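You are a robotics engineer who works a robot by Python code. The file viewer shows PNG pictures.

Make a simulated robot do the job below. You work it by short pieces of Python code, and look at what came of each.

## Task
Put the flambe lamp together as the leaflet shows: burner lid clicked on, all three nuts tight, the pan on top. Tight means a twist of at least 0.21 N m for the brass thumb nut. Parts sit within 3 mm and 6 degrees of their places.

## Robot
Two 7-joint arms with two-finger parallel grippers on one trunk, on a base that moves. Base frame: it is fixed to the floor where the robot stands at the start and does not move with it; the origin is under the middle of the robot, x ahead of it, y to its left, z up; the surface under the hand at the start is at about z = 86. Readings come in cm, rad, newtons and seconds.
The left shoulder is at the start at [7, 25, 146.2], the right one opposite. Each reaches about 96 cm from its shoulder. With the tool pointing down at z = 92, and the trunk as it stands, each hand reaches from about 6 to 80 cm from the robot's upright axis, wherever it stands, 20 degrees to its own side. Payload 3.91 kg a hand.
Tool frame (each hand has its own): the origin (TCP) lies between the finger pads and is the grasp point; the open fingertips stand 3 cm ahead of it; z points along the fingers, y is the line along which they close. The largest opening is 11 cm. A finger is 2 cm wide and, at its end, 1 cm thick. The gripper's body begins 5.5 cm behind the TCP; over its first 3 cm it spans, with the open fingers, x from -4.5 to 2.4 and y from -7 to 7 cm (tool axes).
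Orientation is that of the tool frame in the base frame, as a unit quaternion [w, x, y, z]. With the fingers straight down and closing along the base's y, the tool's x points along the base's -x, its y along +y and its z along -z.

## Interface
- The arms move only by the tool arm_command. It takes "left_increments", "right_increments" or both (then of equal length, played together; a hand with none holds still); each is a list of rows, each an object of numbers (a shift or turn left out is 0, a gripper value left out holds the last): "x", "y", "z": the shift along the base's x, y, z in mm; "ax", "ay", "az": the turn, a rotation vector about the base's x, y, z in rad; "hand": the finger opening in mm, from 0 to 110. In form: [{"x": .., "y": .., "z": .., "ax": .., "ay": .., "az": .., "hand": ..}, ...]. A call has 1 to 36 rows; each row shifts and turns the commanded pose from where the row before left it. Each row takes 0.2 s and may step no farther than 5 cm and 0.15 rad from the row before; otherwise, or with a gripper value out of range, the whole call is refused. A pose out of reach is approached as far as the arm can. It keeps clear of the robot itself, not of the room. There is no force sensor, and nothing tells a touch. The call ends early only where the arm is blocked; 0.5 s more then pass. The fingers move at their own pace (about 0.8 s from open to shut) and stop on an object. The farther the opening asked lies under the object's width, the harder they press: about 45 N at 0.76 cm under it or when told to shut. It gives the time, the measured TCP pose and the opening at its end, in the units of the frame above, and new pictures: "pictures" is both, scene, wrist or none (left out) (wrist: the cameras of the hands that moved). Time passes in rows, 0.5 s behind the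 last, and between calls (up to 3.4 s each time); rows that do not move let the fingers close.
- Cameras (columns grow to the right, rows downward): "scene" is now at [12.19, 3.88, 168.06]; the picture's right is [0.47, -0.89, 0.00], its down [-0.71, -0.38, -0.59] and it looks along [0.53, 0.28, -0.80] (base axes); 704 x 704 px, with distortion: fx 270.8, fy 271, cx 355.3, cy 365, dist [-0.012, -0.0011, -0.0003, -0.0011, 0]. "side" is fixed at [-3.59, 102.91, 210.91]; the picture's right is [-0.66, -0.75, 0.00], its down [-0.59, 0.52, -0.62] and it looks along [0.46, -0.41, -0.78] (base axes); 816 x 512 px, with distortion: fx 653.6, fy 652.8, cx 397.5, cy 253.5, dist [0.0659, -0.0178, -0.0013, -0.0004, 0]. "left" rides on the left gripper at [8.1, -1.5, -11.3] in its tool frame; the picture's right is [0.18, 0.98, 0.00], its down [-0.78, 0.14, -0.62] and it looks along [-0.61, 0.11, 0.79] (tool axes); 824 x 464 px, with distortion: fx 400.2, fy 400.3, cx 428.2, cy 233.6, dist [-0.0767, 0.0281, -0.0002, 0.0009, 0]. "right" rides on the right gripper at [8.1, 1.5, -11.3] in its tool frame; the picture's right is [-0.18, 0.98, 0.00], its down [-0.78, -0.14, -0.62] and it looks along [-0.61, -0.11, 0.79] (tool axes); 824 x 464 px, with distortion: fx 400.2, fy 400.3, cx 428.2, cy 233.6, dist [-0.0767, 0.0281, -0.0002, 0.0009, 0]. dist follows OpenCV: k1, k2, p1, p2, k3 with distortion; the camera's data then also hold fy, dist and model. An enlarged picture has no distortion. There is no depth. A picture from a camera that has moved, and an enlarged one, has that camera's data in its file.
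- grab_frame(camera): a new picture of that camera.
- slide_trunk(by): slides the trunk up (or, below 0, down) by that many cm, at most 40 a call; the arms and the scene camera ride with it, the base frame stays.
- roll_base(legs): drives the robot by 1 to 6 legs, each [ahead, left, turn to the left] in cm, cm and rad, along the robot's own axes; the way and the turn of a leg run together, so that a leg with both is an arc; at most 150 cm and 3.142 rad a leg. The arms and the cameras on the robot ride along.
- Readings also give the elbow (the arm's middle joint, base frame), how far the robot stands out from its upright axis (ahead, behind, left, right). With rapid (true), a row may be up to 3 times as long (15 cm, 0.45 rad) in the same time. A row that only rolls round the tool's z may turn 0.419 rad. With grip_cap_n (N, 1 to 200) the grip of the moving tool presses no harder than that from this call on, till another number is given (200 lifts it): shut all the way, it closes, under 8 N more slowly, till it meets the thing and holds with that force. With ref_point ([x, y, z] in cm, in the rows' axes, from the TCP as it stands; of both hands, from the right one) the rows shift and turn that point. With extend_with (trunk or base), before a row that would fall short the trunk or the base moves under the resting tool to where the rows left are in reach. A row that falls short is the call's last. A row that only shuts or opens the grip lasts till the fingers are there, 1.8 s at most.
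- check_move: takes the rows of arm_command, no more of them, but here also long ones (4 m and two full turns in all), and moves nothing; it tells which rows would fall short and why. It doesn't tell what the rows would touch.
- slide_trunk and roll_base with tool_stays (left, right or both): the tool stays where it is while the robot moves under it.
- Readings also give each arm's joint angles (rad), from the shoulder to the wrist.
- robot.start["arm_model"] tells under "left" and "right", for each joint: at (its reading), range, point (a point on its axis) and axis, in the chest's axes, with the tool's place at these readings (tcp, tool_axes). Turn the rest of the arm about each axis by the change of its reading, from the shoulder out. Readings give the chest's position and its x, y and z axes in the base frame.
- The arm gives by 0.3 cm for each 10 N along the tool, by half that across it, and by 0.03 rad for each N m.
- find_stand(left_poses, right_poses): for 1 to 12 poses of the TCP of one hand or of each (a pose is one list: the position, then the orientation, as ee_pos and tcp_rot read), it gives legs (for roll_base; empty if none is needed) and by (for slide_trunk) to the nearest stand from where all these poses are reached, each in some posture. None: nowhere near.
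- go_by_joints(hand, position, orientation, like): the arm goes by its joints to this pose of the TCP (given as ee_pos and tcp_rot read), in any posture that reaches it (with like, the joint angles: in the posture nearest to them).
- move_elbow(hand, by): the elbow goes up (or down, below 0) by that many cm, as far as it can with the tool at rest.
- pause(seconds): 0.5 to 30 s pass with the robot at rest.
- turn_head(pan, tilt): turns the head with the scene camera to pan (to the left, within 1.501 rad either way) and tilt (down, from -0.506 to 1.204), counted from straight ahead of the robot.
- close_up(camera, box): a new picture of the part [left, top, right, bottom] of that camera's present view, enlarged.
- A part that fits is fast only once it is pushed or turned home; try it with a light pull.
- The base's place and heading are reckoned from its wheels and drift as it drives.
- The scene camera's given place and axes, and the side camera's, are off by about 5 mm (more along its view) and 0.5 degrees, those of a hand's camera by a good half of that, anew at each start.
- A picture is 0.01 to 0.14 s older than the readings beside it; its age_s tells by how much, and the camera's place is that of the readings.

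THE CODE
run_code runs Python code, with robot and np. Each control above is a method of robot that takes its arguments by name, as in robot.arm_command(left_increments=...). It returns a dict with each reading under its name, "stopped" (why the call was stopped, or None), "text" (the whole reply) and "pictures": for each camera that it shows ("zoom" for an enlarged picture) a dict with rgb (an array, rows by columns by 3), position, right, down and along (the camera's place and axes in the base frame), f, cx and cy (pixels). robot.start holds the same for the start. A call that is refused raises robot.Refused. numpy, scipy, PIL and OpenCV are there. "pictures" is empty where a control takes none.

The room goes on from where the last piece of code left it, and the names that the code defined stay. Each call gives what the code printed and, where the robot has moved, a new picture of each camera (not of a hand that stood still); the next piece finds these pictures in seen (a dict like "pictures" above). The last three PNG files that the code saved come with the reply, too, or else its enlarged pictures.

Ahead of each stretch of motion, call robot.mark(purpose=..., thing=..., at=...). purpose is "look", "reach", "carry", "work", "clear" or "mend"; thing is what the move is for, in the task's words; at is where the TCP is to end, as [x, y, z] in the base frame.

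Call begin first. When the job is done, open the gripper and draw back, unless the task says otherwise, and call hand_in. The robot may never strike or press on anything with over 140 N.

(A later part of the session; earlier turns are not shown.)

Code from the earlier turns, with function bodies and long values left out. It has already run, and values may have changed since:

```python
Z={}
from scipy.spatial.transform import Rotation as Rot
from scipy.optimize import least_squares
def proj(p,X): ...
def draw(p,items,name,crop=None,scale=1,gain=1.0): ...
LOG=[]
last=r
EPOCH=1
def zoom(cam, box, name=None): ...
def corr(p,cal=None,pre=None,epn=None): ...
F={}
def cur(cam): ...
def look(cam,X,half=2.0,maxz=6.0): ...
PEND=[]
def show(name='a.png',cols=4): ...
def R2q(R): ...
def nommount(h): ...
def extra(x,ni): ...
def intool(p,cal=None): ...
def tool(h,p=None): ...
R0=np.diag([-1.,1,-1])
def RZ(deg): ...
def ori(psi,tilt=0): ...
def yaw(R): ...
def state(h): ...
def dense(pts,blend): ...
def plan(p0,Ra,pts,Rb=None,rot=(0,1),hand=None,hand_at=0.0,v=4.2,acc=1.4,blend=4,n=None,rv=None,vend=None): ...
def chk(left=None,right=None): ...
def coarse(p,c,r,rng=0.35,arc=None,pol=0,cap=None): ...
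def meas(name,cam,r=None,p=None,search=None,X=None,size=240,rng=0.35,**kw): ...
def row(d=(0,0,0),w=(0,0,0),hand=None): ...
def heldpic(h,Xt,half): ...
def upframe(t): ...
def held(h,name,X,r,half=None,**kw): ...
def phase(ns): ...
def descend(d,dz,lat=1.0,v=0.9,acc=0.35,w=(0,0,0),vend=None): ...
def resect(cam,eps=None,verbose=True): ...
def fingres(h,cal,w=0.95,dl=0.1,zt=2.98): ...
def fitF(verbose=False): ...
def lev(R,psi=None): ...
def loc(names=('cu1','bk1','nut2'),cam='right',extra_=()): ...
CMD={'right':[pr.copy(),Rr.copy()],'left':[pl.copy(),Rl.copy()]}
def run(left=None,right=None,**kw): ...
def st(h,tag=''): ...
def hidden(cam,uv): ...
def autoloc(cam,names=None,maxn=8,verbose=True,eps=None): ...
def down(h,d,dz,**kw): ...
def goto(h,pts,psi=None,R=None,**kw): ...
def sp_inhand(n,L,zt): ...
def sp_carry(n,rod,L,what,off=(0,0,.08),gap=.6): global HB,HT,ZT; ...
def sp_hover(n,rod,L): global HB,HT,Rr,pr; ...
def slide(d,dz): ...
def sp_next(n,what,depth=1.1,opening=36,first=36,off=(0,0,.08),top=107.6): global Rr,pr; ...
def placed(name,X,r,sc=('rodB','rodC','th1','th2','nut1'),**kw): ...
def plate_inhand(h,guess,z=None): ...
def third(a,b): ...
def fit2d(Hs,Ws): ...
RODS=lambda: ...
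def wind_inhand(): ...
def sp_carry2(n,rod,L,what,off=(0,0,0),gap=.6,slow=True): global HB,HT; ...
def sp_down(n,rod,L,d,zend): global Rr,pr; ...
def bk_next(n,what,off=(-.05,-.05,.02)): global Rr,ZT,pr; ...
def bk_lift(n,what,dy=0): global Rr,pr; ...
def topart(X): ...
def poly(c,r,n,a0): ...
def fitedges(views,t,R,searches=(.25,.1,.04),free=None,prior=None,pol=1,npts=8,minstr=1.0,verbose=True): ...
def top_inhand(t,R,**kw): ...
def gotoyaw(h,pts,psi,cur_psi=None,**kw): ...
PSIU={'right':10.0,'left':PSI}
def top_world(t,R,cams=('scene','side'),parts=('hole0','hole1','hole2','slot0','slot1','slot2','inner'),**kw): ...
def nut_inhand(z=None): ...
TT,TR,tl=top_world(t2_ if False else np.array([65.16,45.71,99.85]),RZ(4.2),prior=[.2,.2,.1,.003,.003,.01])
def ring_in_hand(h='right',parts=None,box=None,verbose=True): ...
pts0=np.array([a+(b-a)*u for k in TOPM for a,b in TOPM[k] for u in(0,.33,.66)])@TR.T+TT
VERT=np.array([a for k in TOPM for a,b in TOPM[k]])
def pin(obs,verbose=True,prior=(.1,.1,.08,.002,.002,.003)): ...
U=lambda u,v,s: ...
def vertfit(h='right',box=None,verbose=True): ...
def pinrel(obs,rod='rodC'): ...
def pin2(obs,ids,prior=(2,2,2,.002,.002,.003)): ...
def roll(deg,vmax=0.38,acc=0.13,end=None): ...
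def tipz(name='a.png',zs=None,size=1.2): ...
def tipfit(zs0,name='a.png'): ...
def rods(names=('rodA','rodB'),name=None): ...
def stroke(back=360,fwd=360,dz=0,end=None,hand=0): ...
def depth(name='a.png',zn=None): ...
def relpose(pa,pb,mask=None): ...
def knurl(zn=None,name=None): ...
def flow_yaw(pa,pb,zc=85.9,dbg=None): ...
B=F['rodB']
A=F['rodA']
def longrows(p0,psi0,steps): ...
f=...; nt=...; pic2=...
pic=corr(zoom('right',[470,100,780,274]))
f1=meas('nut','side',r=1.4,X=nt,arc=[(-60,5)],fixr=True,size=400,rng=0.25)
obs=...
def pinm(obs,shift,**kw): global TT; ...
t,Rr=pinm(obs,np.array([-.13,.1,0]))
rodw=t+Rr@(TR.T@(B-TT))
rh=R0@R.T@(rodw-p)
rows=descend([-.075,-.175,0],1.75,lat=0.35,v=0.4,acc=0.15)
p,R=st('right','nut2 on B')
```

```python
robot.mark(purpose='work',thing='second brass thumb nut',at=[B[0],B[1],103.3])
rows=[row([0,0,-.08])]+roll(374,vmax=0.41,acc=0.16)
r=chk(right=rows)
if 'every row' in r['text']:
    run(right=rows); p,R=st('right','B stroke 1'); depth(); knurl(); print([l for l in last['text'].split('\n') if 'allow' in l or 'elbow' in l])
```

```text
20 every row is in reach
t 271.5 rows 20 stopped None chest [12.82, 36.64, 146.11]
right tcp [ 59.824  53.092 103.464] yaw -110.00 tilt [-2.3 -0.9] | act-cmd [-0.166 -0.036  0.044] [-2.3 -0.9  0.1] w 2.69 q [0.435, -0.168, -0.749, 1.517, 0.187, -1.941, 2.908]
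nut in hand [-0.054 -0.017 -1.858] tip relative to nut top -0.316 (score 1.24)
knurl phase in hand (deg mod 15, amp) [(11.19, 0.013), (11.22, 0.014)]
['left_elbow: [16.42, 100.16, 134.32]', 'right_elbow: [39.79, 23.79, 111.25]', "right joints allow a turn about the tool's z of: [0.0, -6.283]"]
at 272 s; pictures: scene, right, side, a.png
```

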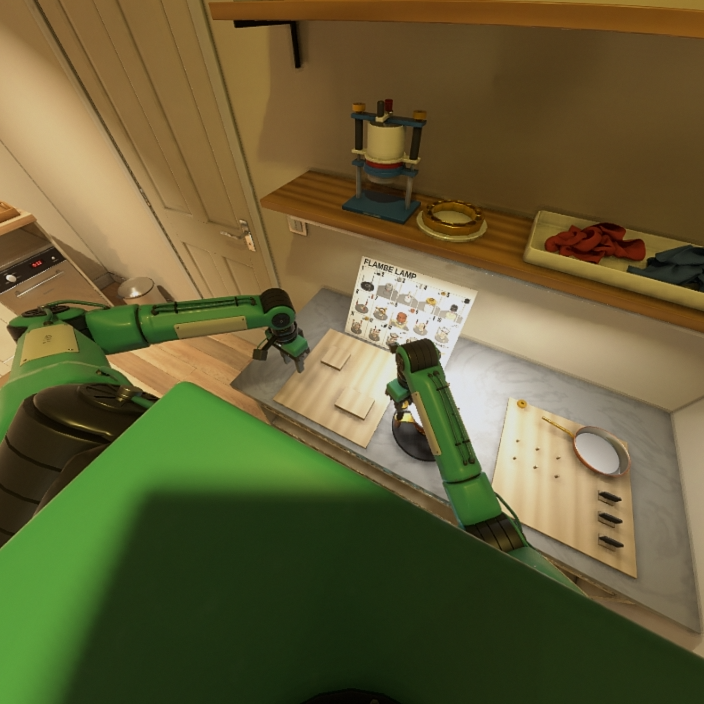

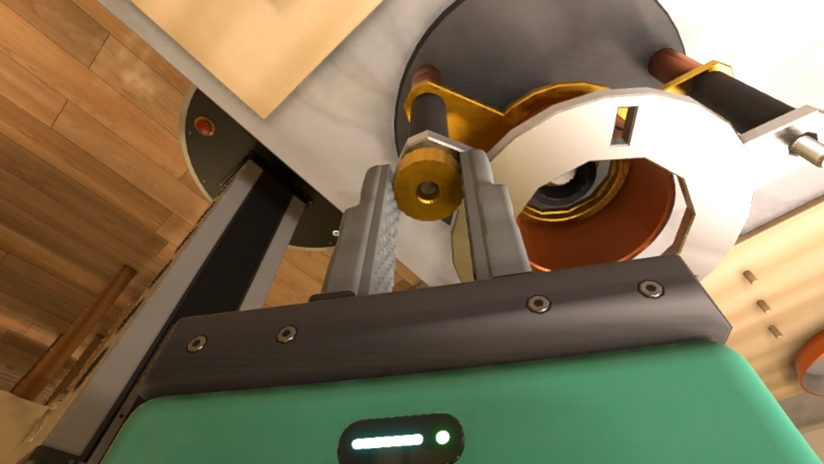

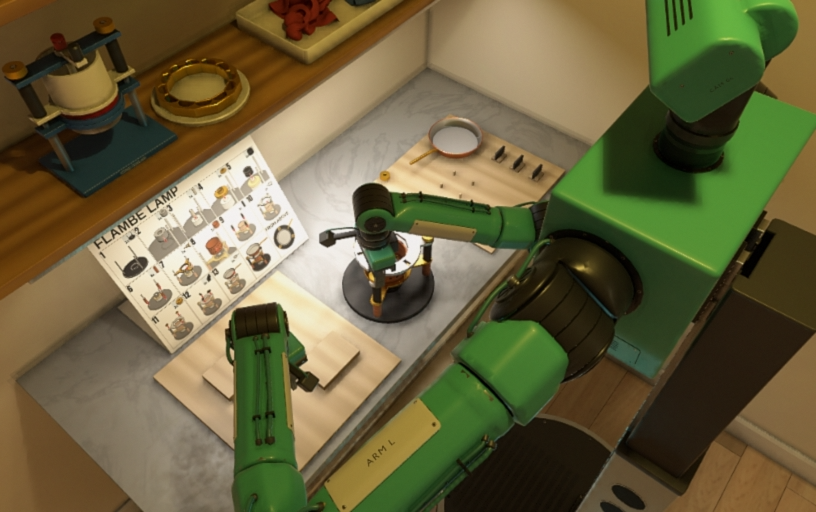

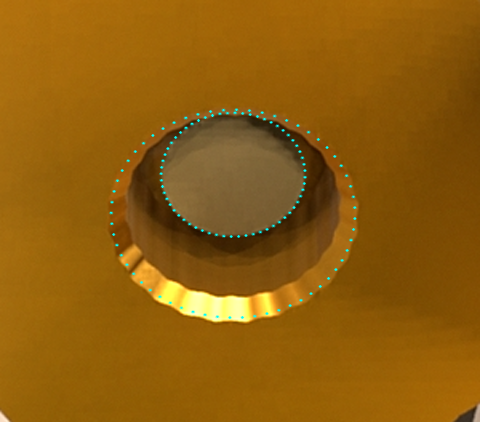

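```python
for c in('scene','side'):
    Z['pan_'+c]=look(c,[88.9,0.5,89.0],8.5); Z['hnd_'+c]=look(c,[88.4,12.5,90],6.5)
    for i,X in enumerate([(66.0,-6.6,88.5),(71.8,-5.5,88.5),(77.6,-4.5,88.5)]): Z[f'fin{i}_{c}']=look(c,X,3.0)
def turn_again(back,fwd,dz=0,cap=22,end=None):
    rows=[row([0,0,dz],hand=38)]+roll(-back,vmax=0.415,acc=0.2)+[{'hand':0.}]
    run(right=rows,grip_cap_n=cap,quiet=True)
    if last['stopped']: return
    run(right=roll(fwd,vmax=0.415,acc=0.2,end=end))
turn_again(372,372,dz=-0.1); st('right','B stroke 2'); ZN=-1.8; d2=depth('b.png')
if last['stopped'] is None and -0.22<d2<-0.15:
    turn_again(372,372,dz=-0.1); st('right','B stroke 3'); d3=depth()
rods(('rodA',))
```

```text
t 281.1 rows 18 stopped None chest [12.8, 36.61, 146.12]
right tcp [ 59.933  53.163 103.233] yaw -110.38 tilt [-8.2  5.8] | act-cmd [-0.057  0.035 -0.087] [-8.2  5.7 -6.5] w 2.65 q [0.443, -0.157, -0.759, 1.51, 0.206, -1.936, 2.929]
nut in hand [-0.041 -0.026 -1.68 ] tip relative to nut top -0.184 (score 1.38)
t 290.4 rows 18 stopped None chest [12.89, 36.85, 146.16]
right tcp [ 59.996  53.328 103.213] yaw -110.39 tilt [4.6 1. ] | act-cmd [ 0.006  0.2   -0.007] [ 4.6  1.  -6.6] w 2.64 q [0.449, -0.143, -0.773, 1.518, 0.229, -1.922, 2.944]
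nut in hand [ 0.136 -0.012 -1.712] tip relative to nut top -0.056 (score 1.45)
rodA [(array([-0.771, -0.267]), np.float64(0.29), np.float64(0.94)), (array([ 0.017, -0.003]), np.float64(1.0), np.float64(0.29))]
at 290 s; pictures: scene, right, side, b.png, a.png
```

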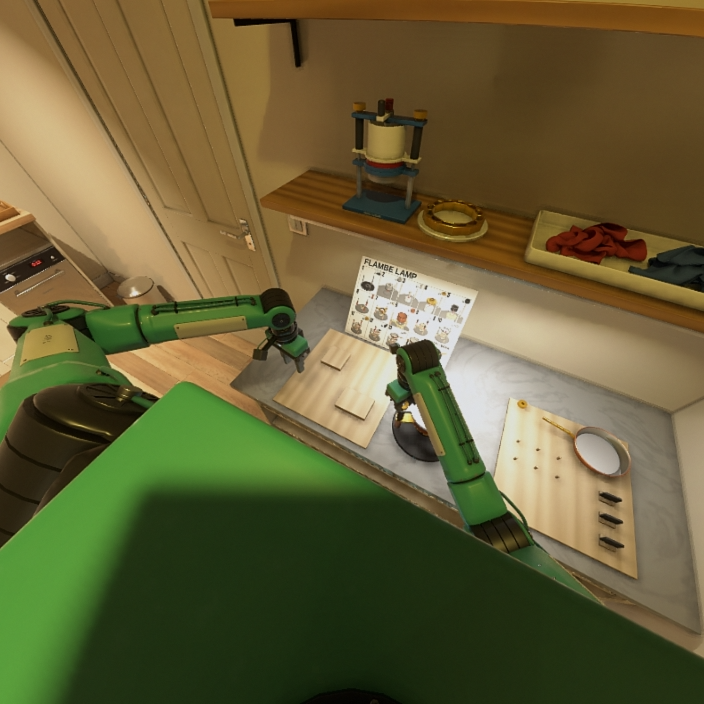

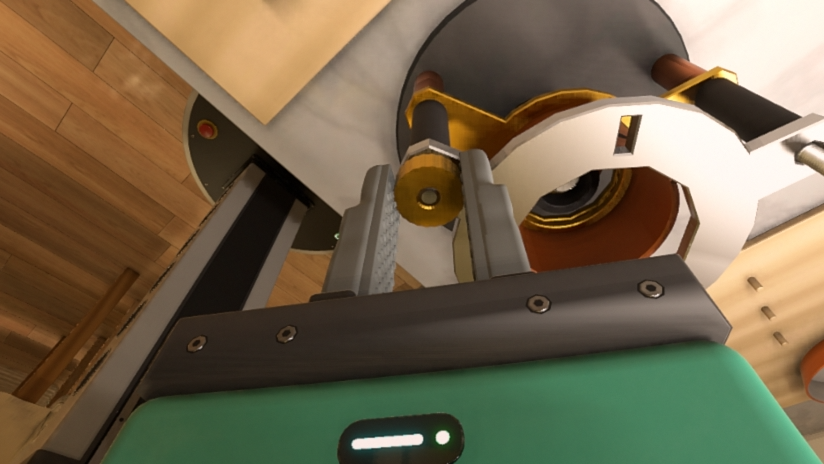

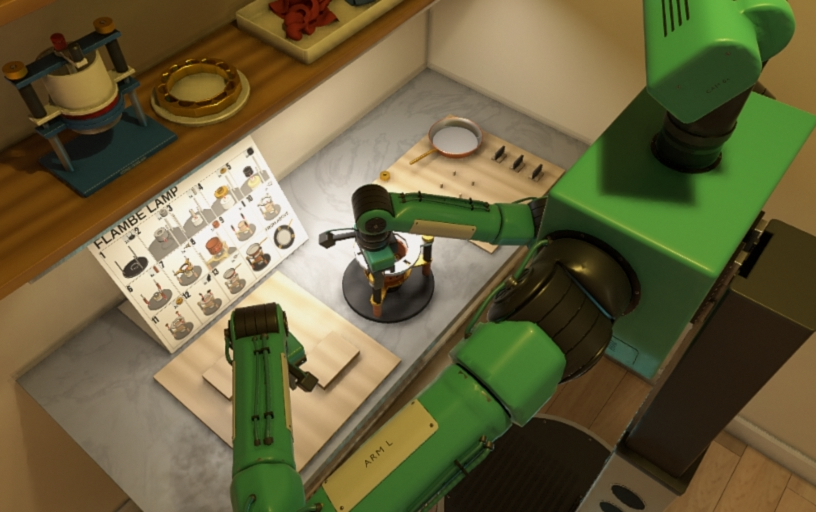

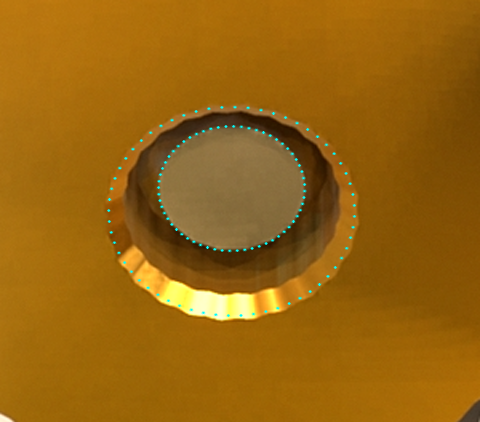

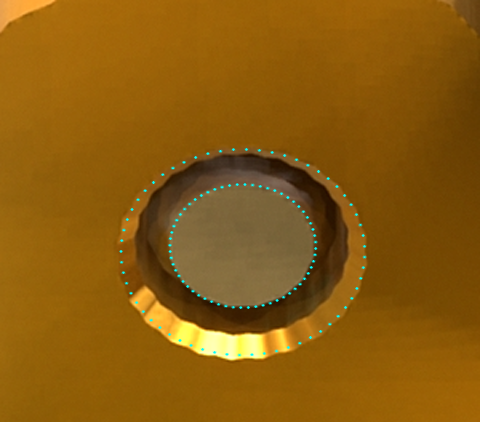

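```python
print([l for l in last['text'].split('\n') if 'robot' in l or 'chest' in l or 'elbow' in l])
turn_again(373,340,dz=0,cap=8,end=(40,.25)); p,R=st('right','B stroke 4'); ZN=-1.9; depth(); k0=knurl(); rods(('rodA',))
print([l for l in last['text'].split('\n') if 'robot' in l or 'chest' in l or 'elbow' in l])
```

```text
['left_elbow: [16.43, 100.46, 133.98]', 'right_elbow: [40.61, 22.63, 111.21]', 'robot x, y, heading: [12.65, 36.36, 0.175]', 'chest position: [12.89, 36.85, 146.16]', 'chest axes: [[0.9849, 0.173, -0.0039], [-0.173, 0.9849, -0.0036], [0.0032, 0.0043, 1.0]]']
t 299.7 rows 18 stopped None chest [12.78, 36.65, 146.08]
right tcp [ 59.935  53.167 103.216] yaw -76.96 tilt [-0.7  3. ] | act-cmd [-0.055  0.039 -0.004] [-0.7  3.   0.8] w 2.7 q [0.552, -0.058, -0.915, 1.511, 0.415, -1.881, 2.505]
nut in hand [-0.025 -0.029 -1.932] tip relative to nut top 0.056 (score 1.87)
knurl phase in hand (deg mod 15, amp) [(1.94, 0.014), (1.54, 0.013)]
rodA [(array([-0.24 ,  0.509]), np.float64(0.67), np.float64(0.43)), (array([0.372, 0.013]), np.float64(0.77), np.float64(0.28))]
['left_elbow: [16.59, 100.6, 134.25]', 'right_elbow: [44.59, 20.19, 112.8]', 'robot x, y, heading: [12.64, 36.35, 0.175]', 'chest position: [12.78, 36.65, 146.08]', 'chest axes: [[0.9849, 0.1728, -0.0029], [-0.1728, 0.9849, -0.0026], [0.0024, 0.0031, 1.0]]']
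at 300 s; pictures: scene, right, side, a.png
```

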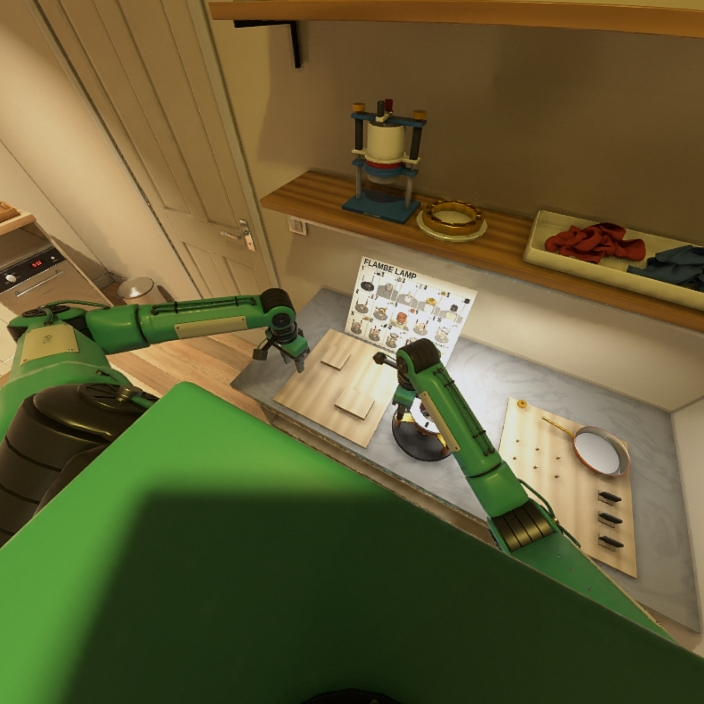

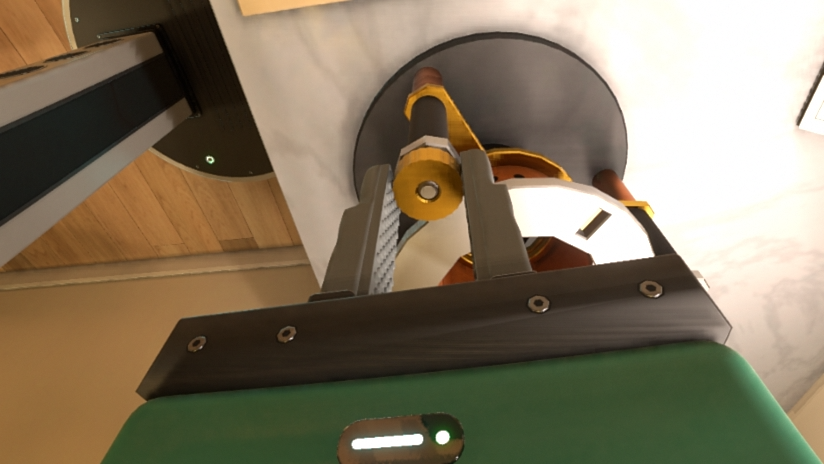

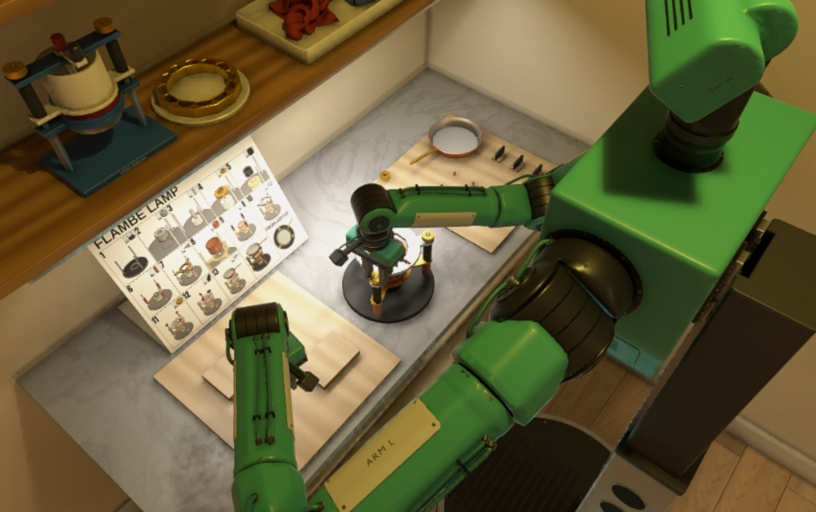

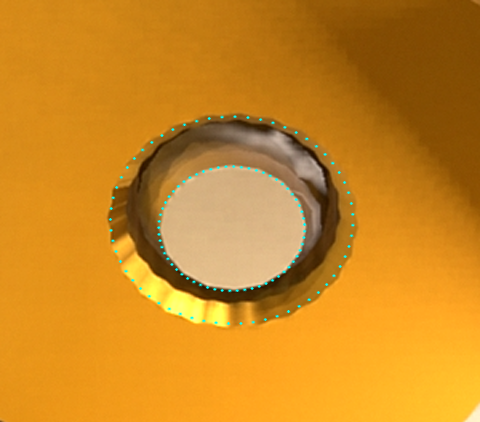

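```python
rows=[row(hand=0)]+roll(24,vmax=.12,acc=.06)
run(right=rows,grip_cap_n=28)
p,R=st('right','B nip'); knurl(); depth()
Z['nipB']=cur('right')
import io,contextlib
PEND.clear(); fs=[meas('nutC',c,r=1.4,X=[61.103,37.455,101.33],size=300) for c in('side','scene')]; PEND.clear()
```

```text
t 301.4 rows 7 stopped None chest [12.85, 36.57, 146.11]
right tcp [ 59.805  53.191 103.236] yaw -100.84 tilt [ 0.6 -0. ] | act-cmd [-0.184  0.063  0.016] [ 0.6 -0.   3. ] w 2.66 q [0.489, -0.11, -0.829, 1.513, 0.302, -1.913, 2.836]
knurl phase in hand (deg mod 15, amp) [(2.01, 0.014), (2.09, 0.013)]
nut in hand [-0.032 -0.019 -1.933] tip relative to nut top 0.060 (score 1.65)
0 nutC side d [ 0.029 -0.05 ] r 1.392 rms 0.28 frac 0.61 px/cm 27
1 nutC scene d [-0.009  0.03 ] r 1.576 rms 0.48 frac 0.23 px/cm 21
at 301 s; pictures: scene, right, side, a.png
```

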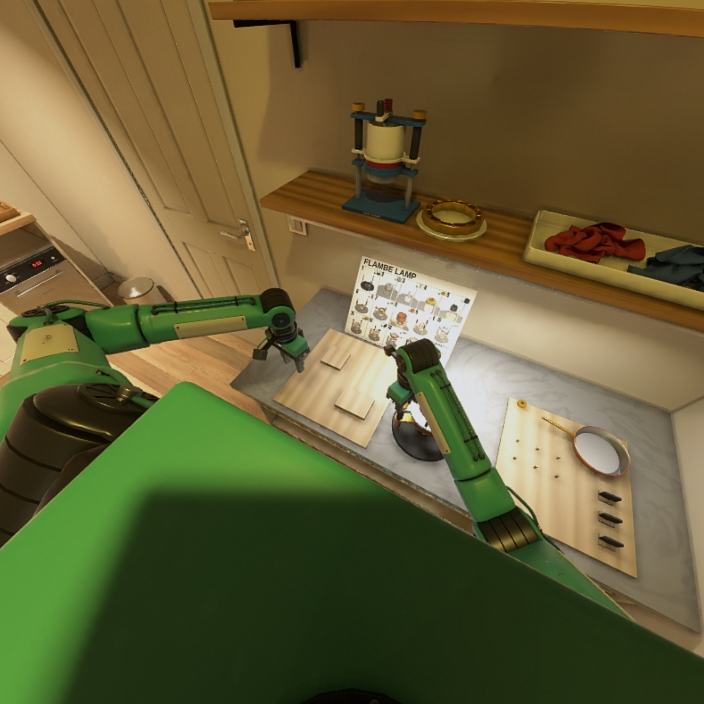

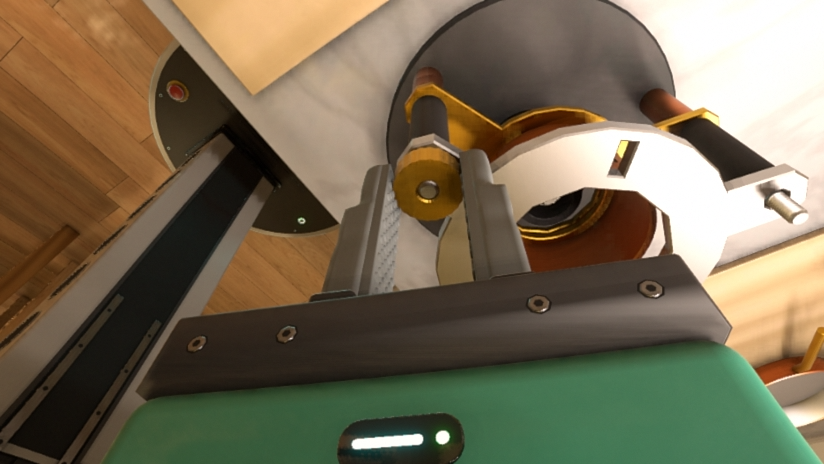

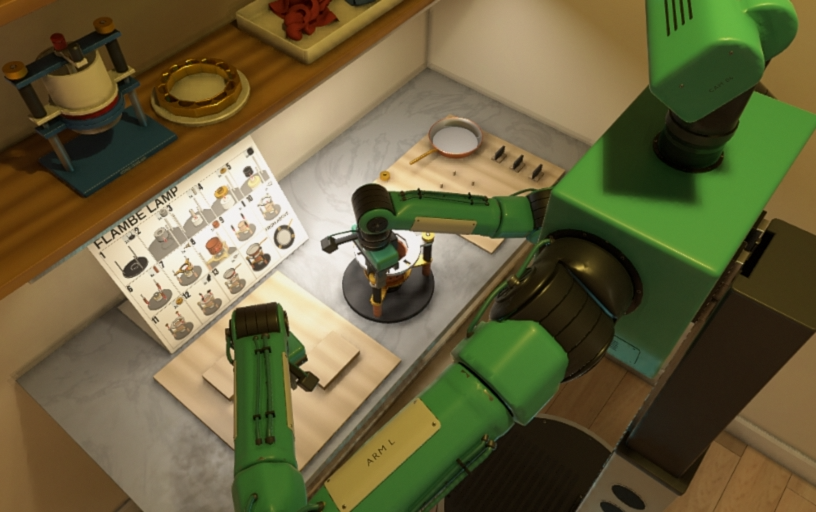

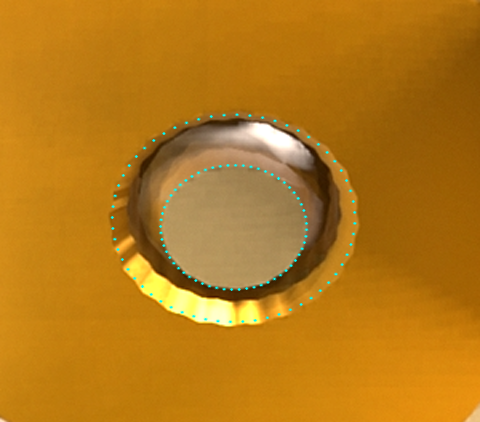

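```python
run(right=[{'hand':38.}])
p,R=st('right','B released'); x=flow_yaw(Z['nipB'],cur('right')); knurl()
```

```text
t 302.0 rows 1 stopped None chest [12.82, 36.57, 146.1]
right tcp [ 59.802  53.193 103.225] yaw -100.96 tilt [-1.6  4.1] | act-cmd [-0.188  0.065  0.005] [-1.6  4.1  0.8] w 3.83 q [0.487, -0.11, -0.829, 1.511, 0.302, -1.913, 2.838]
hand moved [-0.061 -0.003 -0.088] turned (mrad) [-1.   0.5  0.6] n 60 median res px 0.38
knurl phase in hand (deg mod 15, amp) [(2.19, 0.014), (2.09, 0.013)]
at 302 s; pictures: scene, right, side, 1100_zoom.png
```

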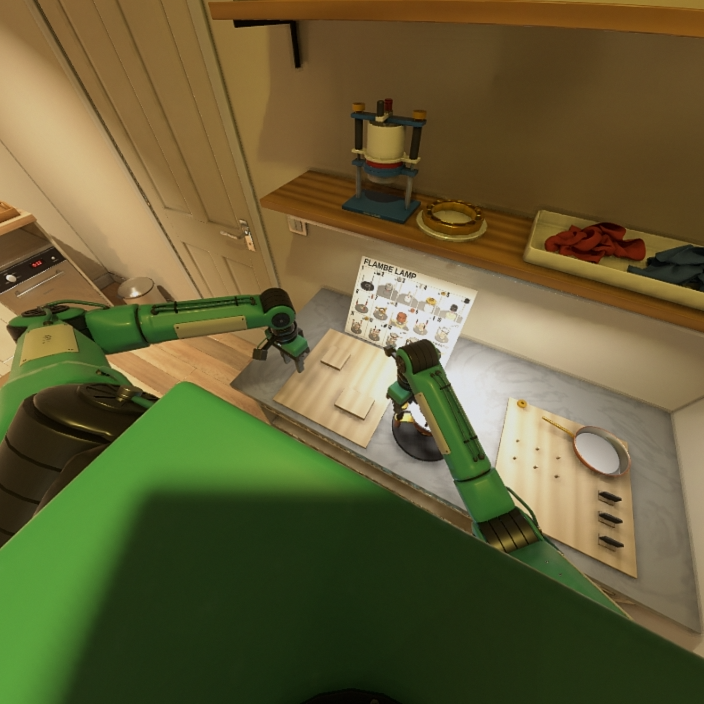

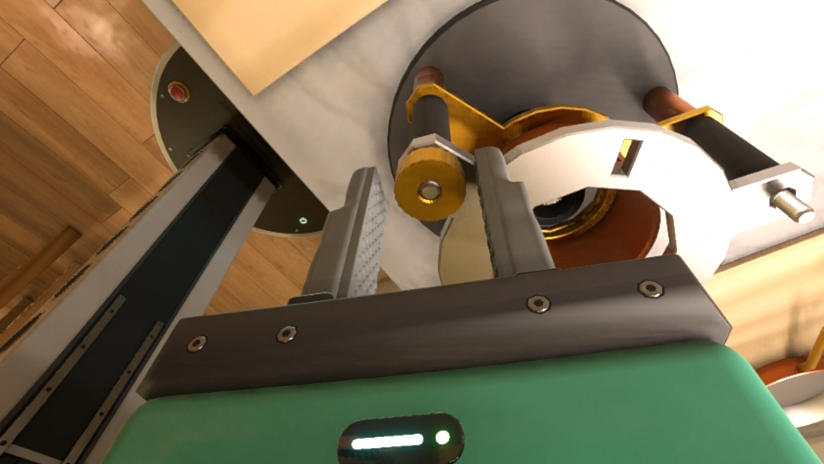

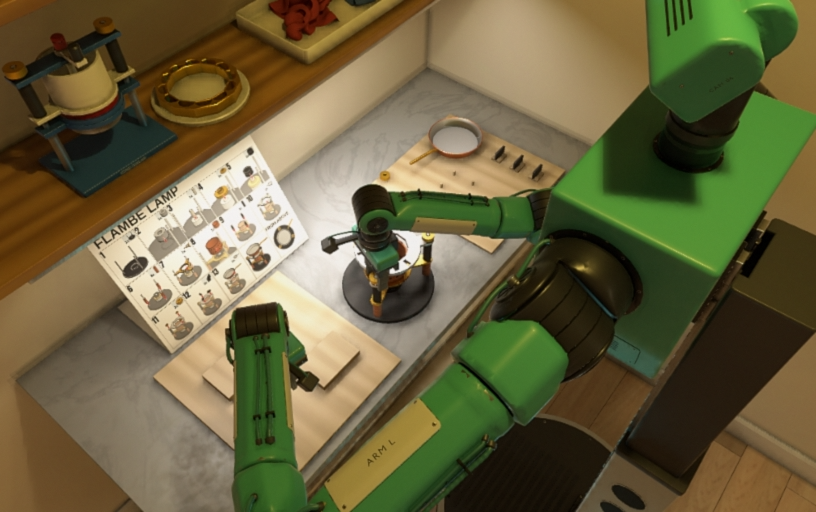

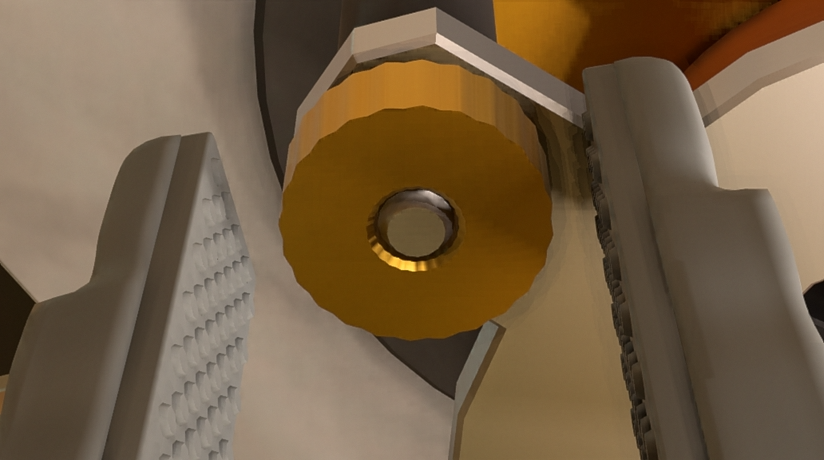

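```python
run(right=roll(-250,vmax=0.415,acc=0.2)+[{'hand':0.}]); p,R=st('right','B regrip'); knurl()
run(right=roll(35,vmax=.15,acc=.07))
p,R=st('right','B nip2'); knurl(); depth()
Z['nipB']=cur('right')
PEND.clear(); fs=[meas('nutC',c,r=1.4,X=[61.103,37.455,101.33],size=300) for c in('side','scene')]; PEND.clear()
```

```text
t 305.8 rows 14 stopped None chest [12.9, 36.61, 146.13]
right tcp [ 59.875  53.167 103.194] yaw 149.10 tilt [-0.2  0.7] | act-cmd [-0.115  0.039 -0.026] [-0.3  0.6  1.9] w 2.68 q [1.091, 0.117, -1.609, 1.513, 1.096, -1.454, -0.995]
knurl phase in hand (deg mod 15, amp) [(7.07, 0.013), (7.03, 0.014)]
t 307.4 rows 6 stopped None chest [12.93, 36.54, 146.15]
right tcp [ 59.91   53.171 103.234] yaw 114.18 tilt [ 3.6 -2.8] | act-cmd [-0.08   0.042  0.014] [ 3.6 -2.8  3.3] w 2.69 q [1.03, 0.12, -1.532, 1.518, 1.03, -1.506, -0.417]
knurl phase in hand (deg mod 15, amp) [(11.16, 0.013), (11.27, 0.014)]
nut in hand [ 0.153 -0.019 -1.908] tip relative to nut top 0.068 (score 1.81)
0 nutC side d [ 0.039 -0.058] r 1.399 rms 0.17 frac 0.97 px/cm 27
1 nutC scene d [ 0.038 -0.075] r 1.403 rms 0.26 frac 0.98 px/cm 21
at 307 s; pictures: scene, right, side, a.png
```

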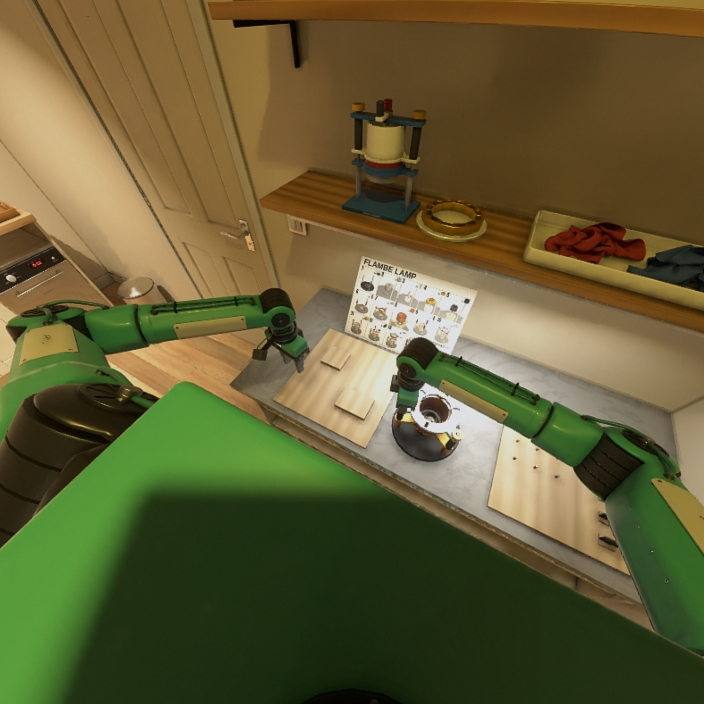

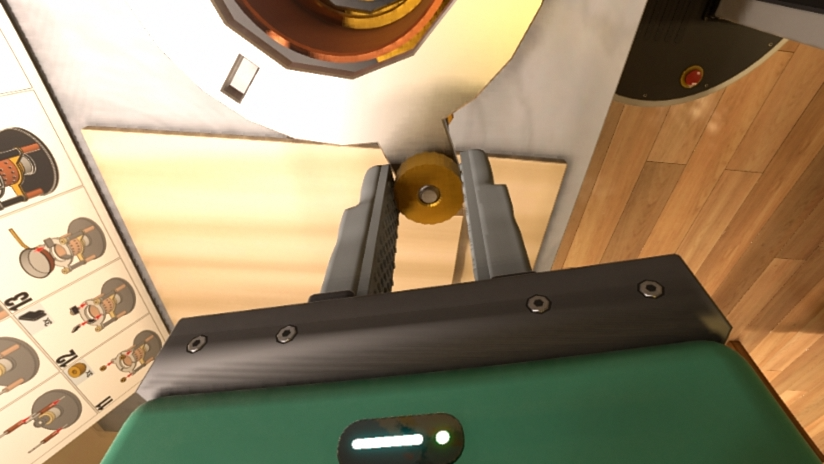

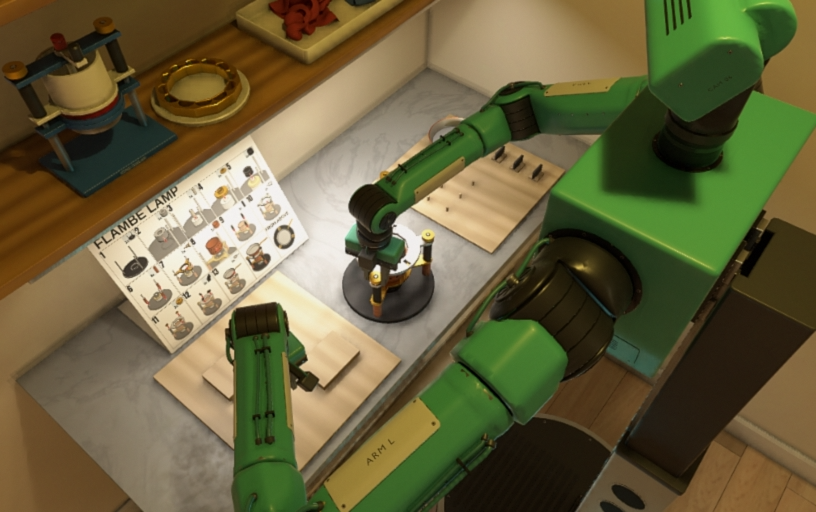

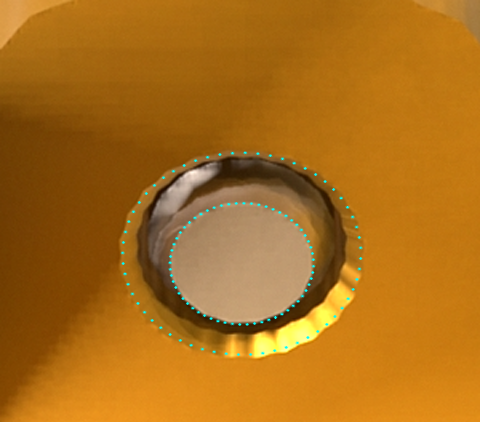

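```python
run(right=roll(10,vmax=.08,acc=.05))
p,R=st('right','B nip3'); knurl(); depth()
Z['nipB']=cur('right')
PEND.clear(); fs=[meas('nutC',c,r=1.4,X=[61.103,37.455,101.33],size=300) for c in('side','scene')]; PEND.clear()
```

```text
t 308.4 rows 4 stopped None chest [12.91, 36.54, 146.15]
right tcp [ 59.904  53.113 103.107] yaw 104.38 tilt [ 0.9 -3.1] | act-cmd [-0.086 -0.015 -0.113] [ 0.9 -3.1  6.8] w 2.71 q [1.007, 0.119, -1.506, 1.517, 1.007, -1.529, -0.257]
knurl phase in hand (deg mod 15, amp) [(5.88, 0.013), (6.16, 0.014)]
nut in hand [ 0.13  -0.013 -1.9  ] tip relative to nut top 0.072 (score 1.98)
0 nutC side d [ 0.039 -0.058] r 1.399 rms 0.19 frac 0.97 px/cm 27
1 nutC scene d [ 0.046 -0.073] r 1.404 rms 0.26 frac 0.98 px/cm 21
at 308 s; pictures: scene, right, side, a.png
```

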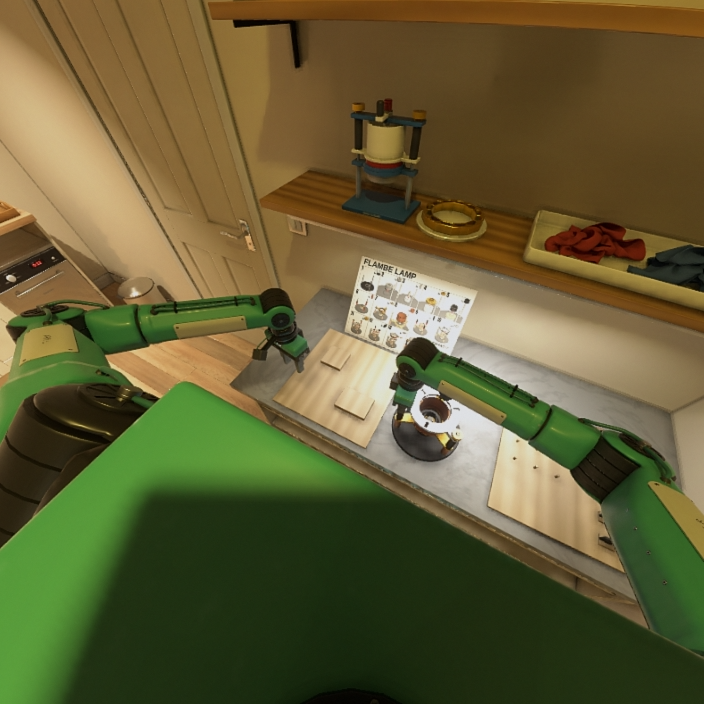

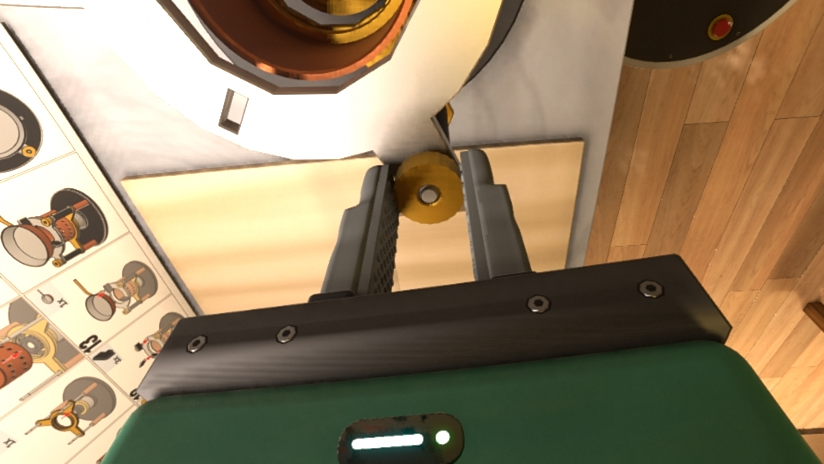

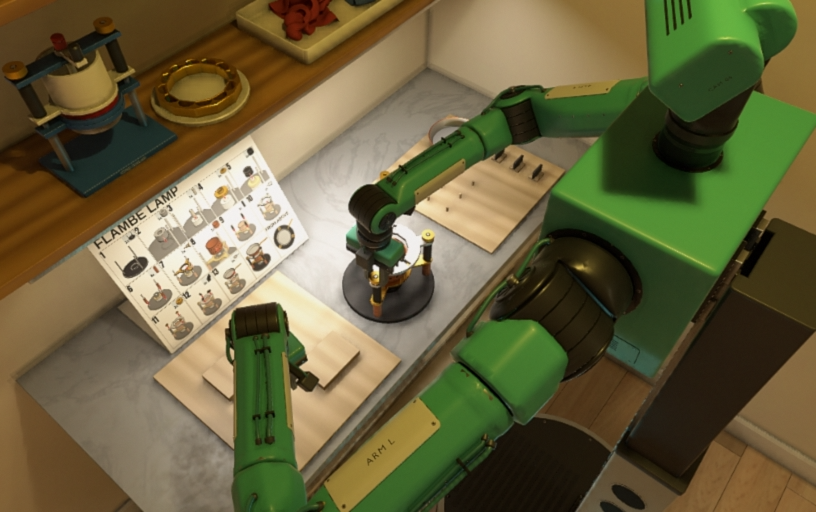

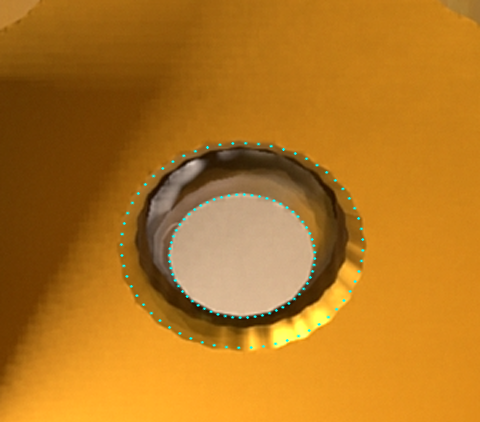

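```python
run(right=[{'hand':44.}])
p,R=st('right','B released'); x=flow_yaw(Z['nipB'],cur('right')); knurl()
N=F['nut3']
ps=dict(PSIU)
for psi in(150,170,190):
    rr=longrows(CMD['right'][0],ps['right'],[([60,53,107],ps['right']),([75,36,106],psi),([N[0],N[1],99],psi),([N[0],N[1],92.5],psi),([N[0],N[1],90],psi)])
    print(psi,end=' '); chk(right=rr)
```

```text
t 308.9 rows 1 stopped None chest [12.89, 36.5, 146.15]
right tcp [ 59.796  53.192 103.27 ] yaw 103.82 tilt [ 1.2 -1.5] | act-cmd [-0.194  0.064  0.05 ] [ 1.2 -1.5 -3. ] w 4.41 q [1.007, 0.119, -1.506, 1.517, 1.007, -1.531, -0.246]
hand moved [ 0.039 -0.076  0.03 ] turned (mrad) [ -0.2   3.4 -14.2] n 78 median res px 0.21
knurl phase in hand (deg mod 15, amp) [(6.93, 0.014), (7.04, 0.014)]
150 5 right hand would fall short: row 5 (row 5: joint 4 at its end (1 is at the shoulder); short by 1.7 cm and 0.0 rad; the last pose is in reach with the trunk moved by -5.0 cm; with extend_with the robot looks for a place from which the rows are in reach)
170 6 right hand would fall short: row 6 (row 6: the arm is stretched; short by 1.5 cm and 0.0 rad; the last pose is in reach with the trunk moved by -5.0 cm; with extend_with the robot looks for a place from which the rows are in reach)
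190 6 right hand would fall short: row 6 (row 6: joint 7 at its end (1 is at the shoulder); short by 1.8 cm and 0.0 rad; the last pose is in reach with the trunk moved by -5.0 cm; with extend_with the robot looks for a place from which the rows are in reach)
at 309 s; pictures: scene, right, side, 1127_zoom.png
```

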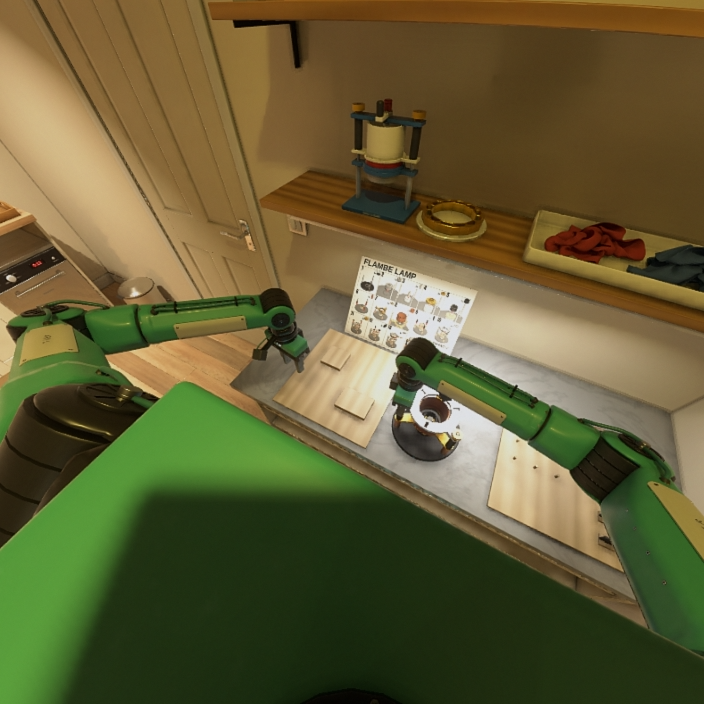

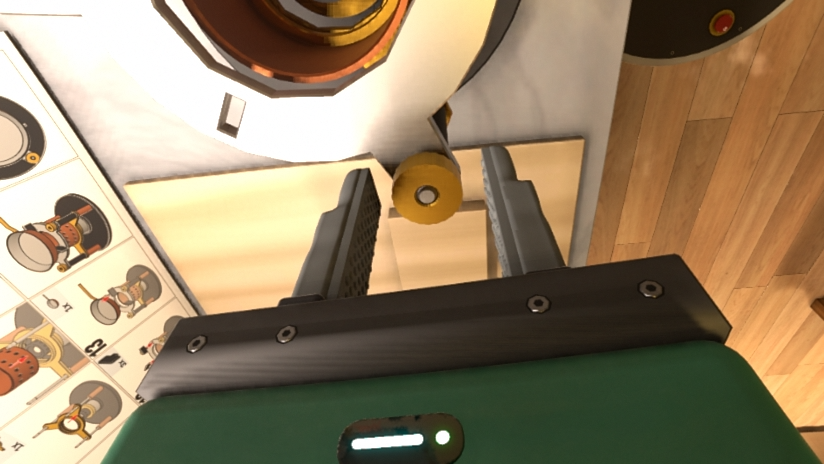

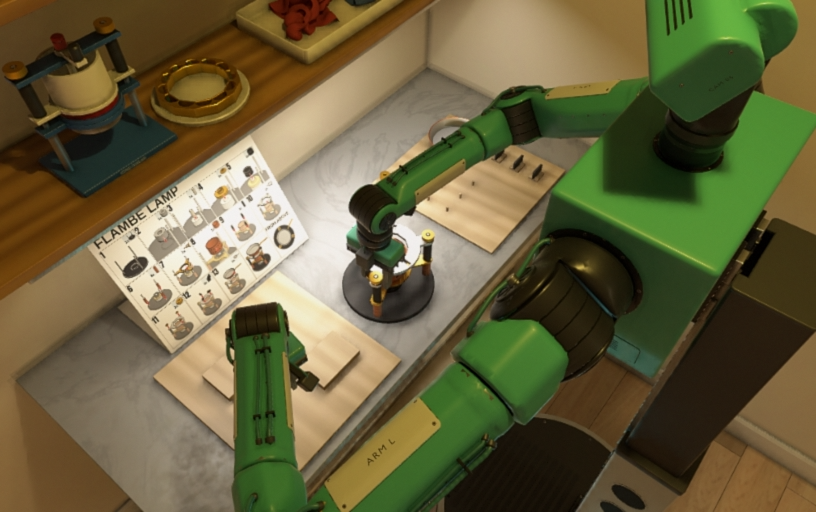

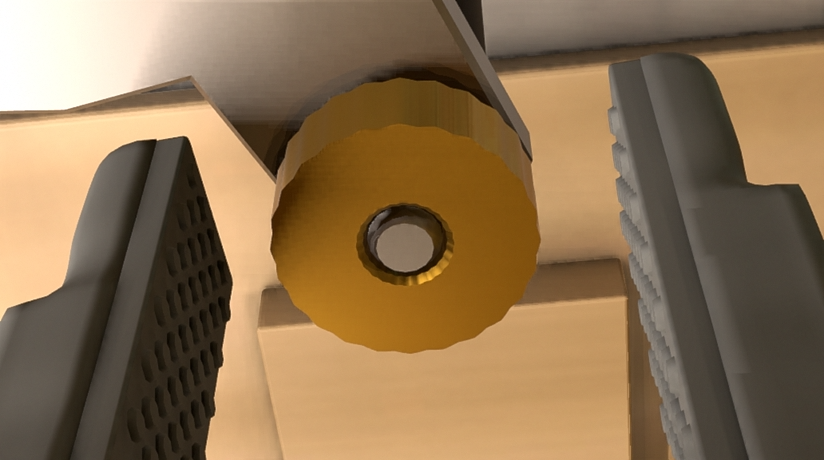

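```python
def trunk(by,**kw):
    global last,EPOCH
    z0=last['chest position'][2]
    last=robot.slide_trunk(by=by,**kw); EPOCH+=1; LOG.append({k:v for k,v in last.items() if k!='pictures'})
    stay=kw.get('tool_stays')
    for h in('left','right'):
        if stay not in(h,'both'): CMD[h][0]=CMD[h][0]+[0,0,by]
    print('t',last['time'],'stopped',last['stopped'],'chest',last['chest position'],'dz',last['chest position'][2]-z0)
robot.mark(purpose='reach',thing='third brass thumb nut',at=[N[0],N[1],90.0])
rows=gotoyaw('right',[[60,53.13,107],[72,40,106.3],[80,31.5,102.6],[N[0]+.1,N[1]+.05,102.5]],172,blend=4,rot=(0.05,.9))
P=CMD['right'][0]+np.cumsum([[q['x'],q['y'],q['z']] for q in rows],0)/10; print(np.c_[P,P@[.9866,.163,0]])
r=chk(right=rows)
if 'every row' in r['text']:
    run(right=rows,grip_cap_n=200)
    if not last['stopped']:
        trunk(-10)
        p,R=st('right','nut3 hover'); st('left')
        PEND.clear(); Xh=R0@R.T@(N-p); print('expected in hand',Xh)
        f=held('right','nut',Xh,1.4,size=400); show('a.png',1); PEND.clear()
```

```text
[[ 59.992  53.129 103.905  67.848]
 [ 60.355  52.738 105.753  68.142]
 [ 62.335  50.575 106.844  69.743]
 [ 65.031  47.625 106.707  71.923]
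 [ 67.718  44.685 106.55   74.094]
 [ 70.243  41.926 106.37   76.135]
 [ 72.65   39.321 105.847  78.086]
 [ 74.999  36.814 104.913  79.994]
 [ 77.39   34.274 103.808  81.939]
 [ 80.164  31.689 102.904  84.255]
 [ 83.401  29.362 102.571  87.07 ]
 [ 86.787  27.234 102.542  90.063]
 [ 89.525  25.513 102.519  92.484]
 [ 91.183  24.47  102.505  93.95 ]
 [ 91.763  24.106 102.5    94.463]]
15 every row is in reach
t 312.4 rows 15 stopped None chest [12.88, 36.43, 146.14]
t 314.1 stopped None chest [12.89, 36.38, 136.4] dz -9.73999999999998
right tcp [91.606 24.098 92.516] yaw 171.96 tilt [-2.7  6.7] | act-cmd [-0.157 -0.007  0.016] [-2.7  6.7 -0.6] w 4.41 q [1.194, 0.379, -1.478, 0.771, 1.36, -1.292, -2.419]
left tcp [49.152 84.121 97.779] yaw 0.29 tilt [4.2 2.3] | act-cmd [ 0.152  0.12  -0.221] [4.2 2.3 5.1] w 4.17 q [0.529, 1.253, -0.909, 2.014, 1.157, -1.381, 0.529]
expected in hand [-0.089  0.019 -4.291]
0 nut right d [0.114 0.035] r 1.393 rms 0.68 frac 0.78 px/cm 95
    at given z [ 0.024  0.053 -4.291]  by radius [ 0.067  0.046 -4.372]
at 314 s; pictures: scene, right, left, side, a.png
```

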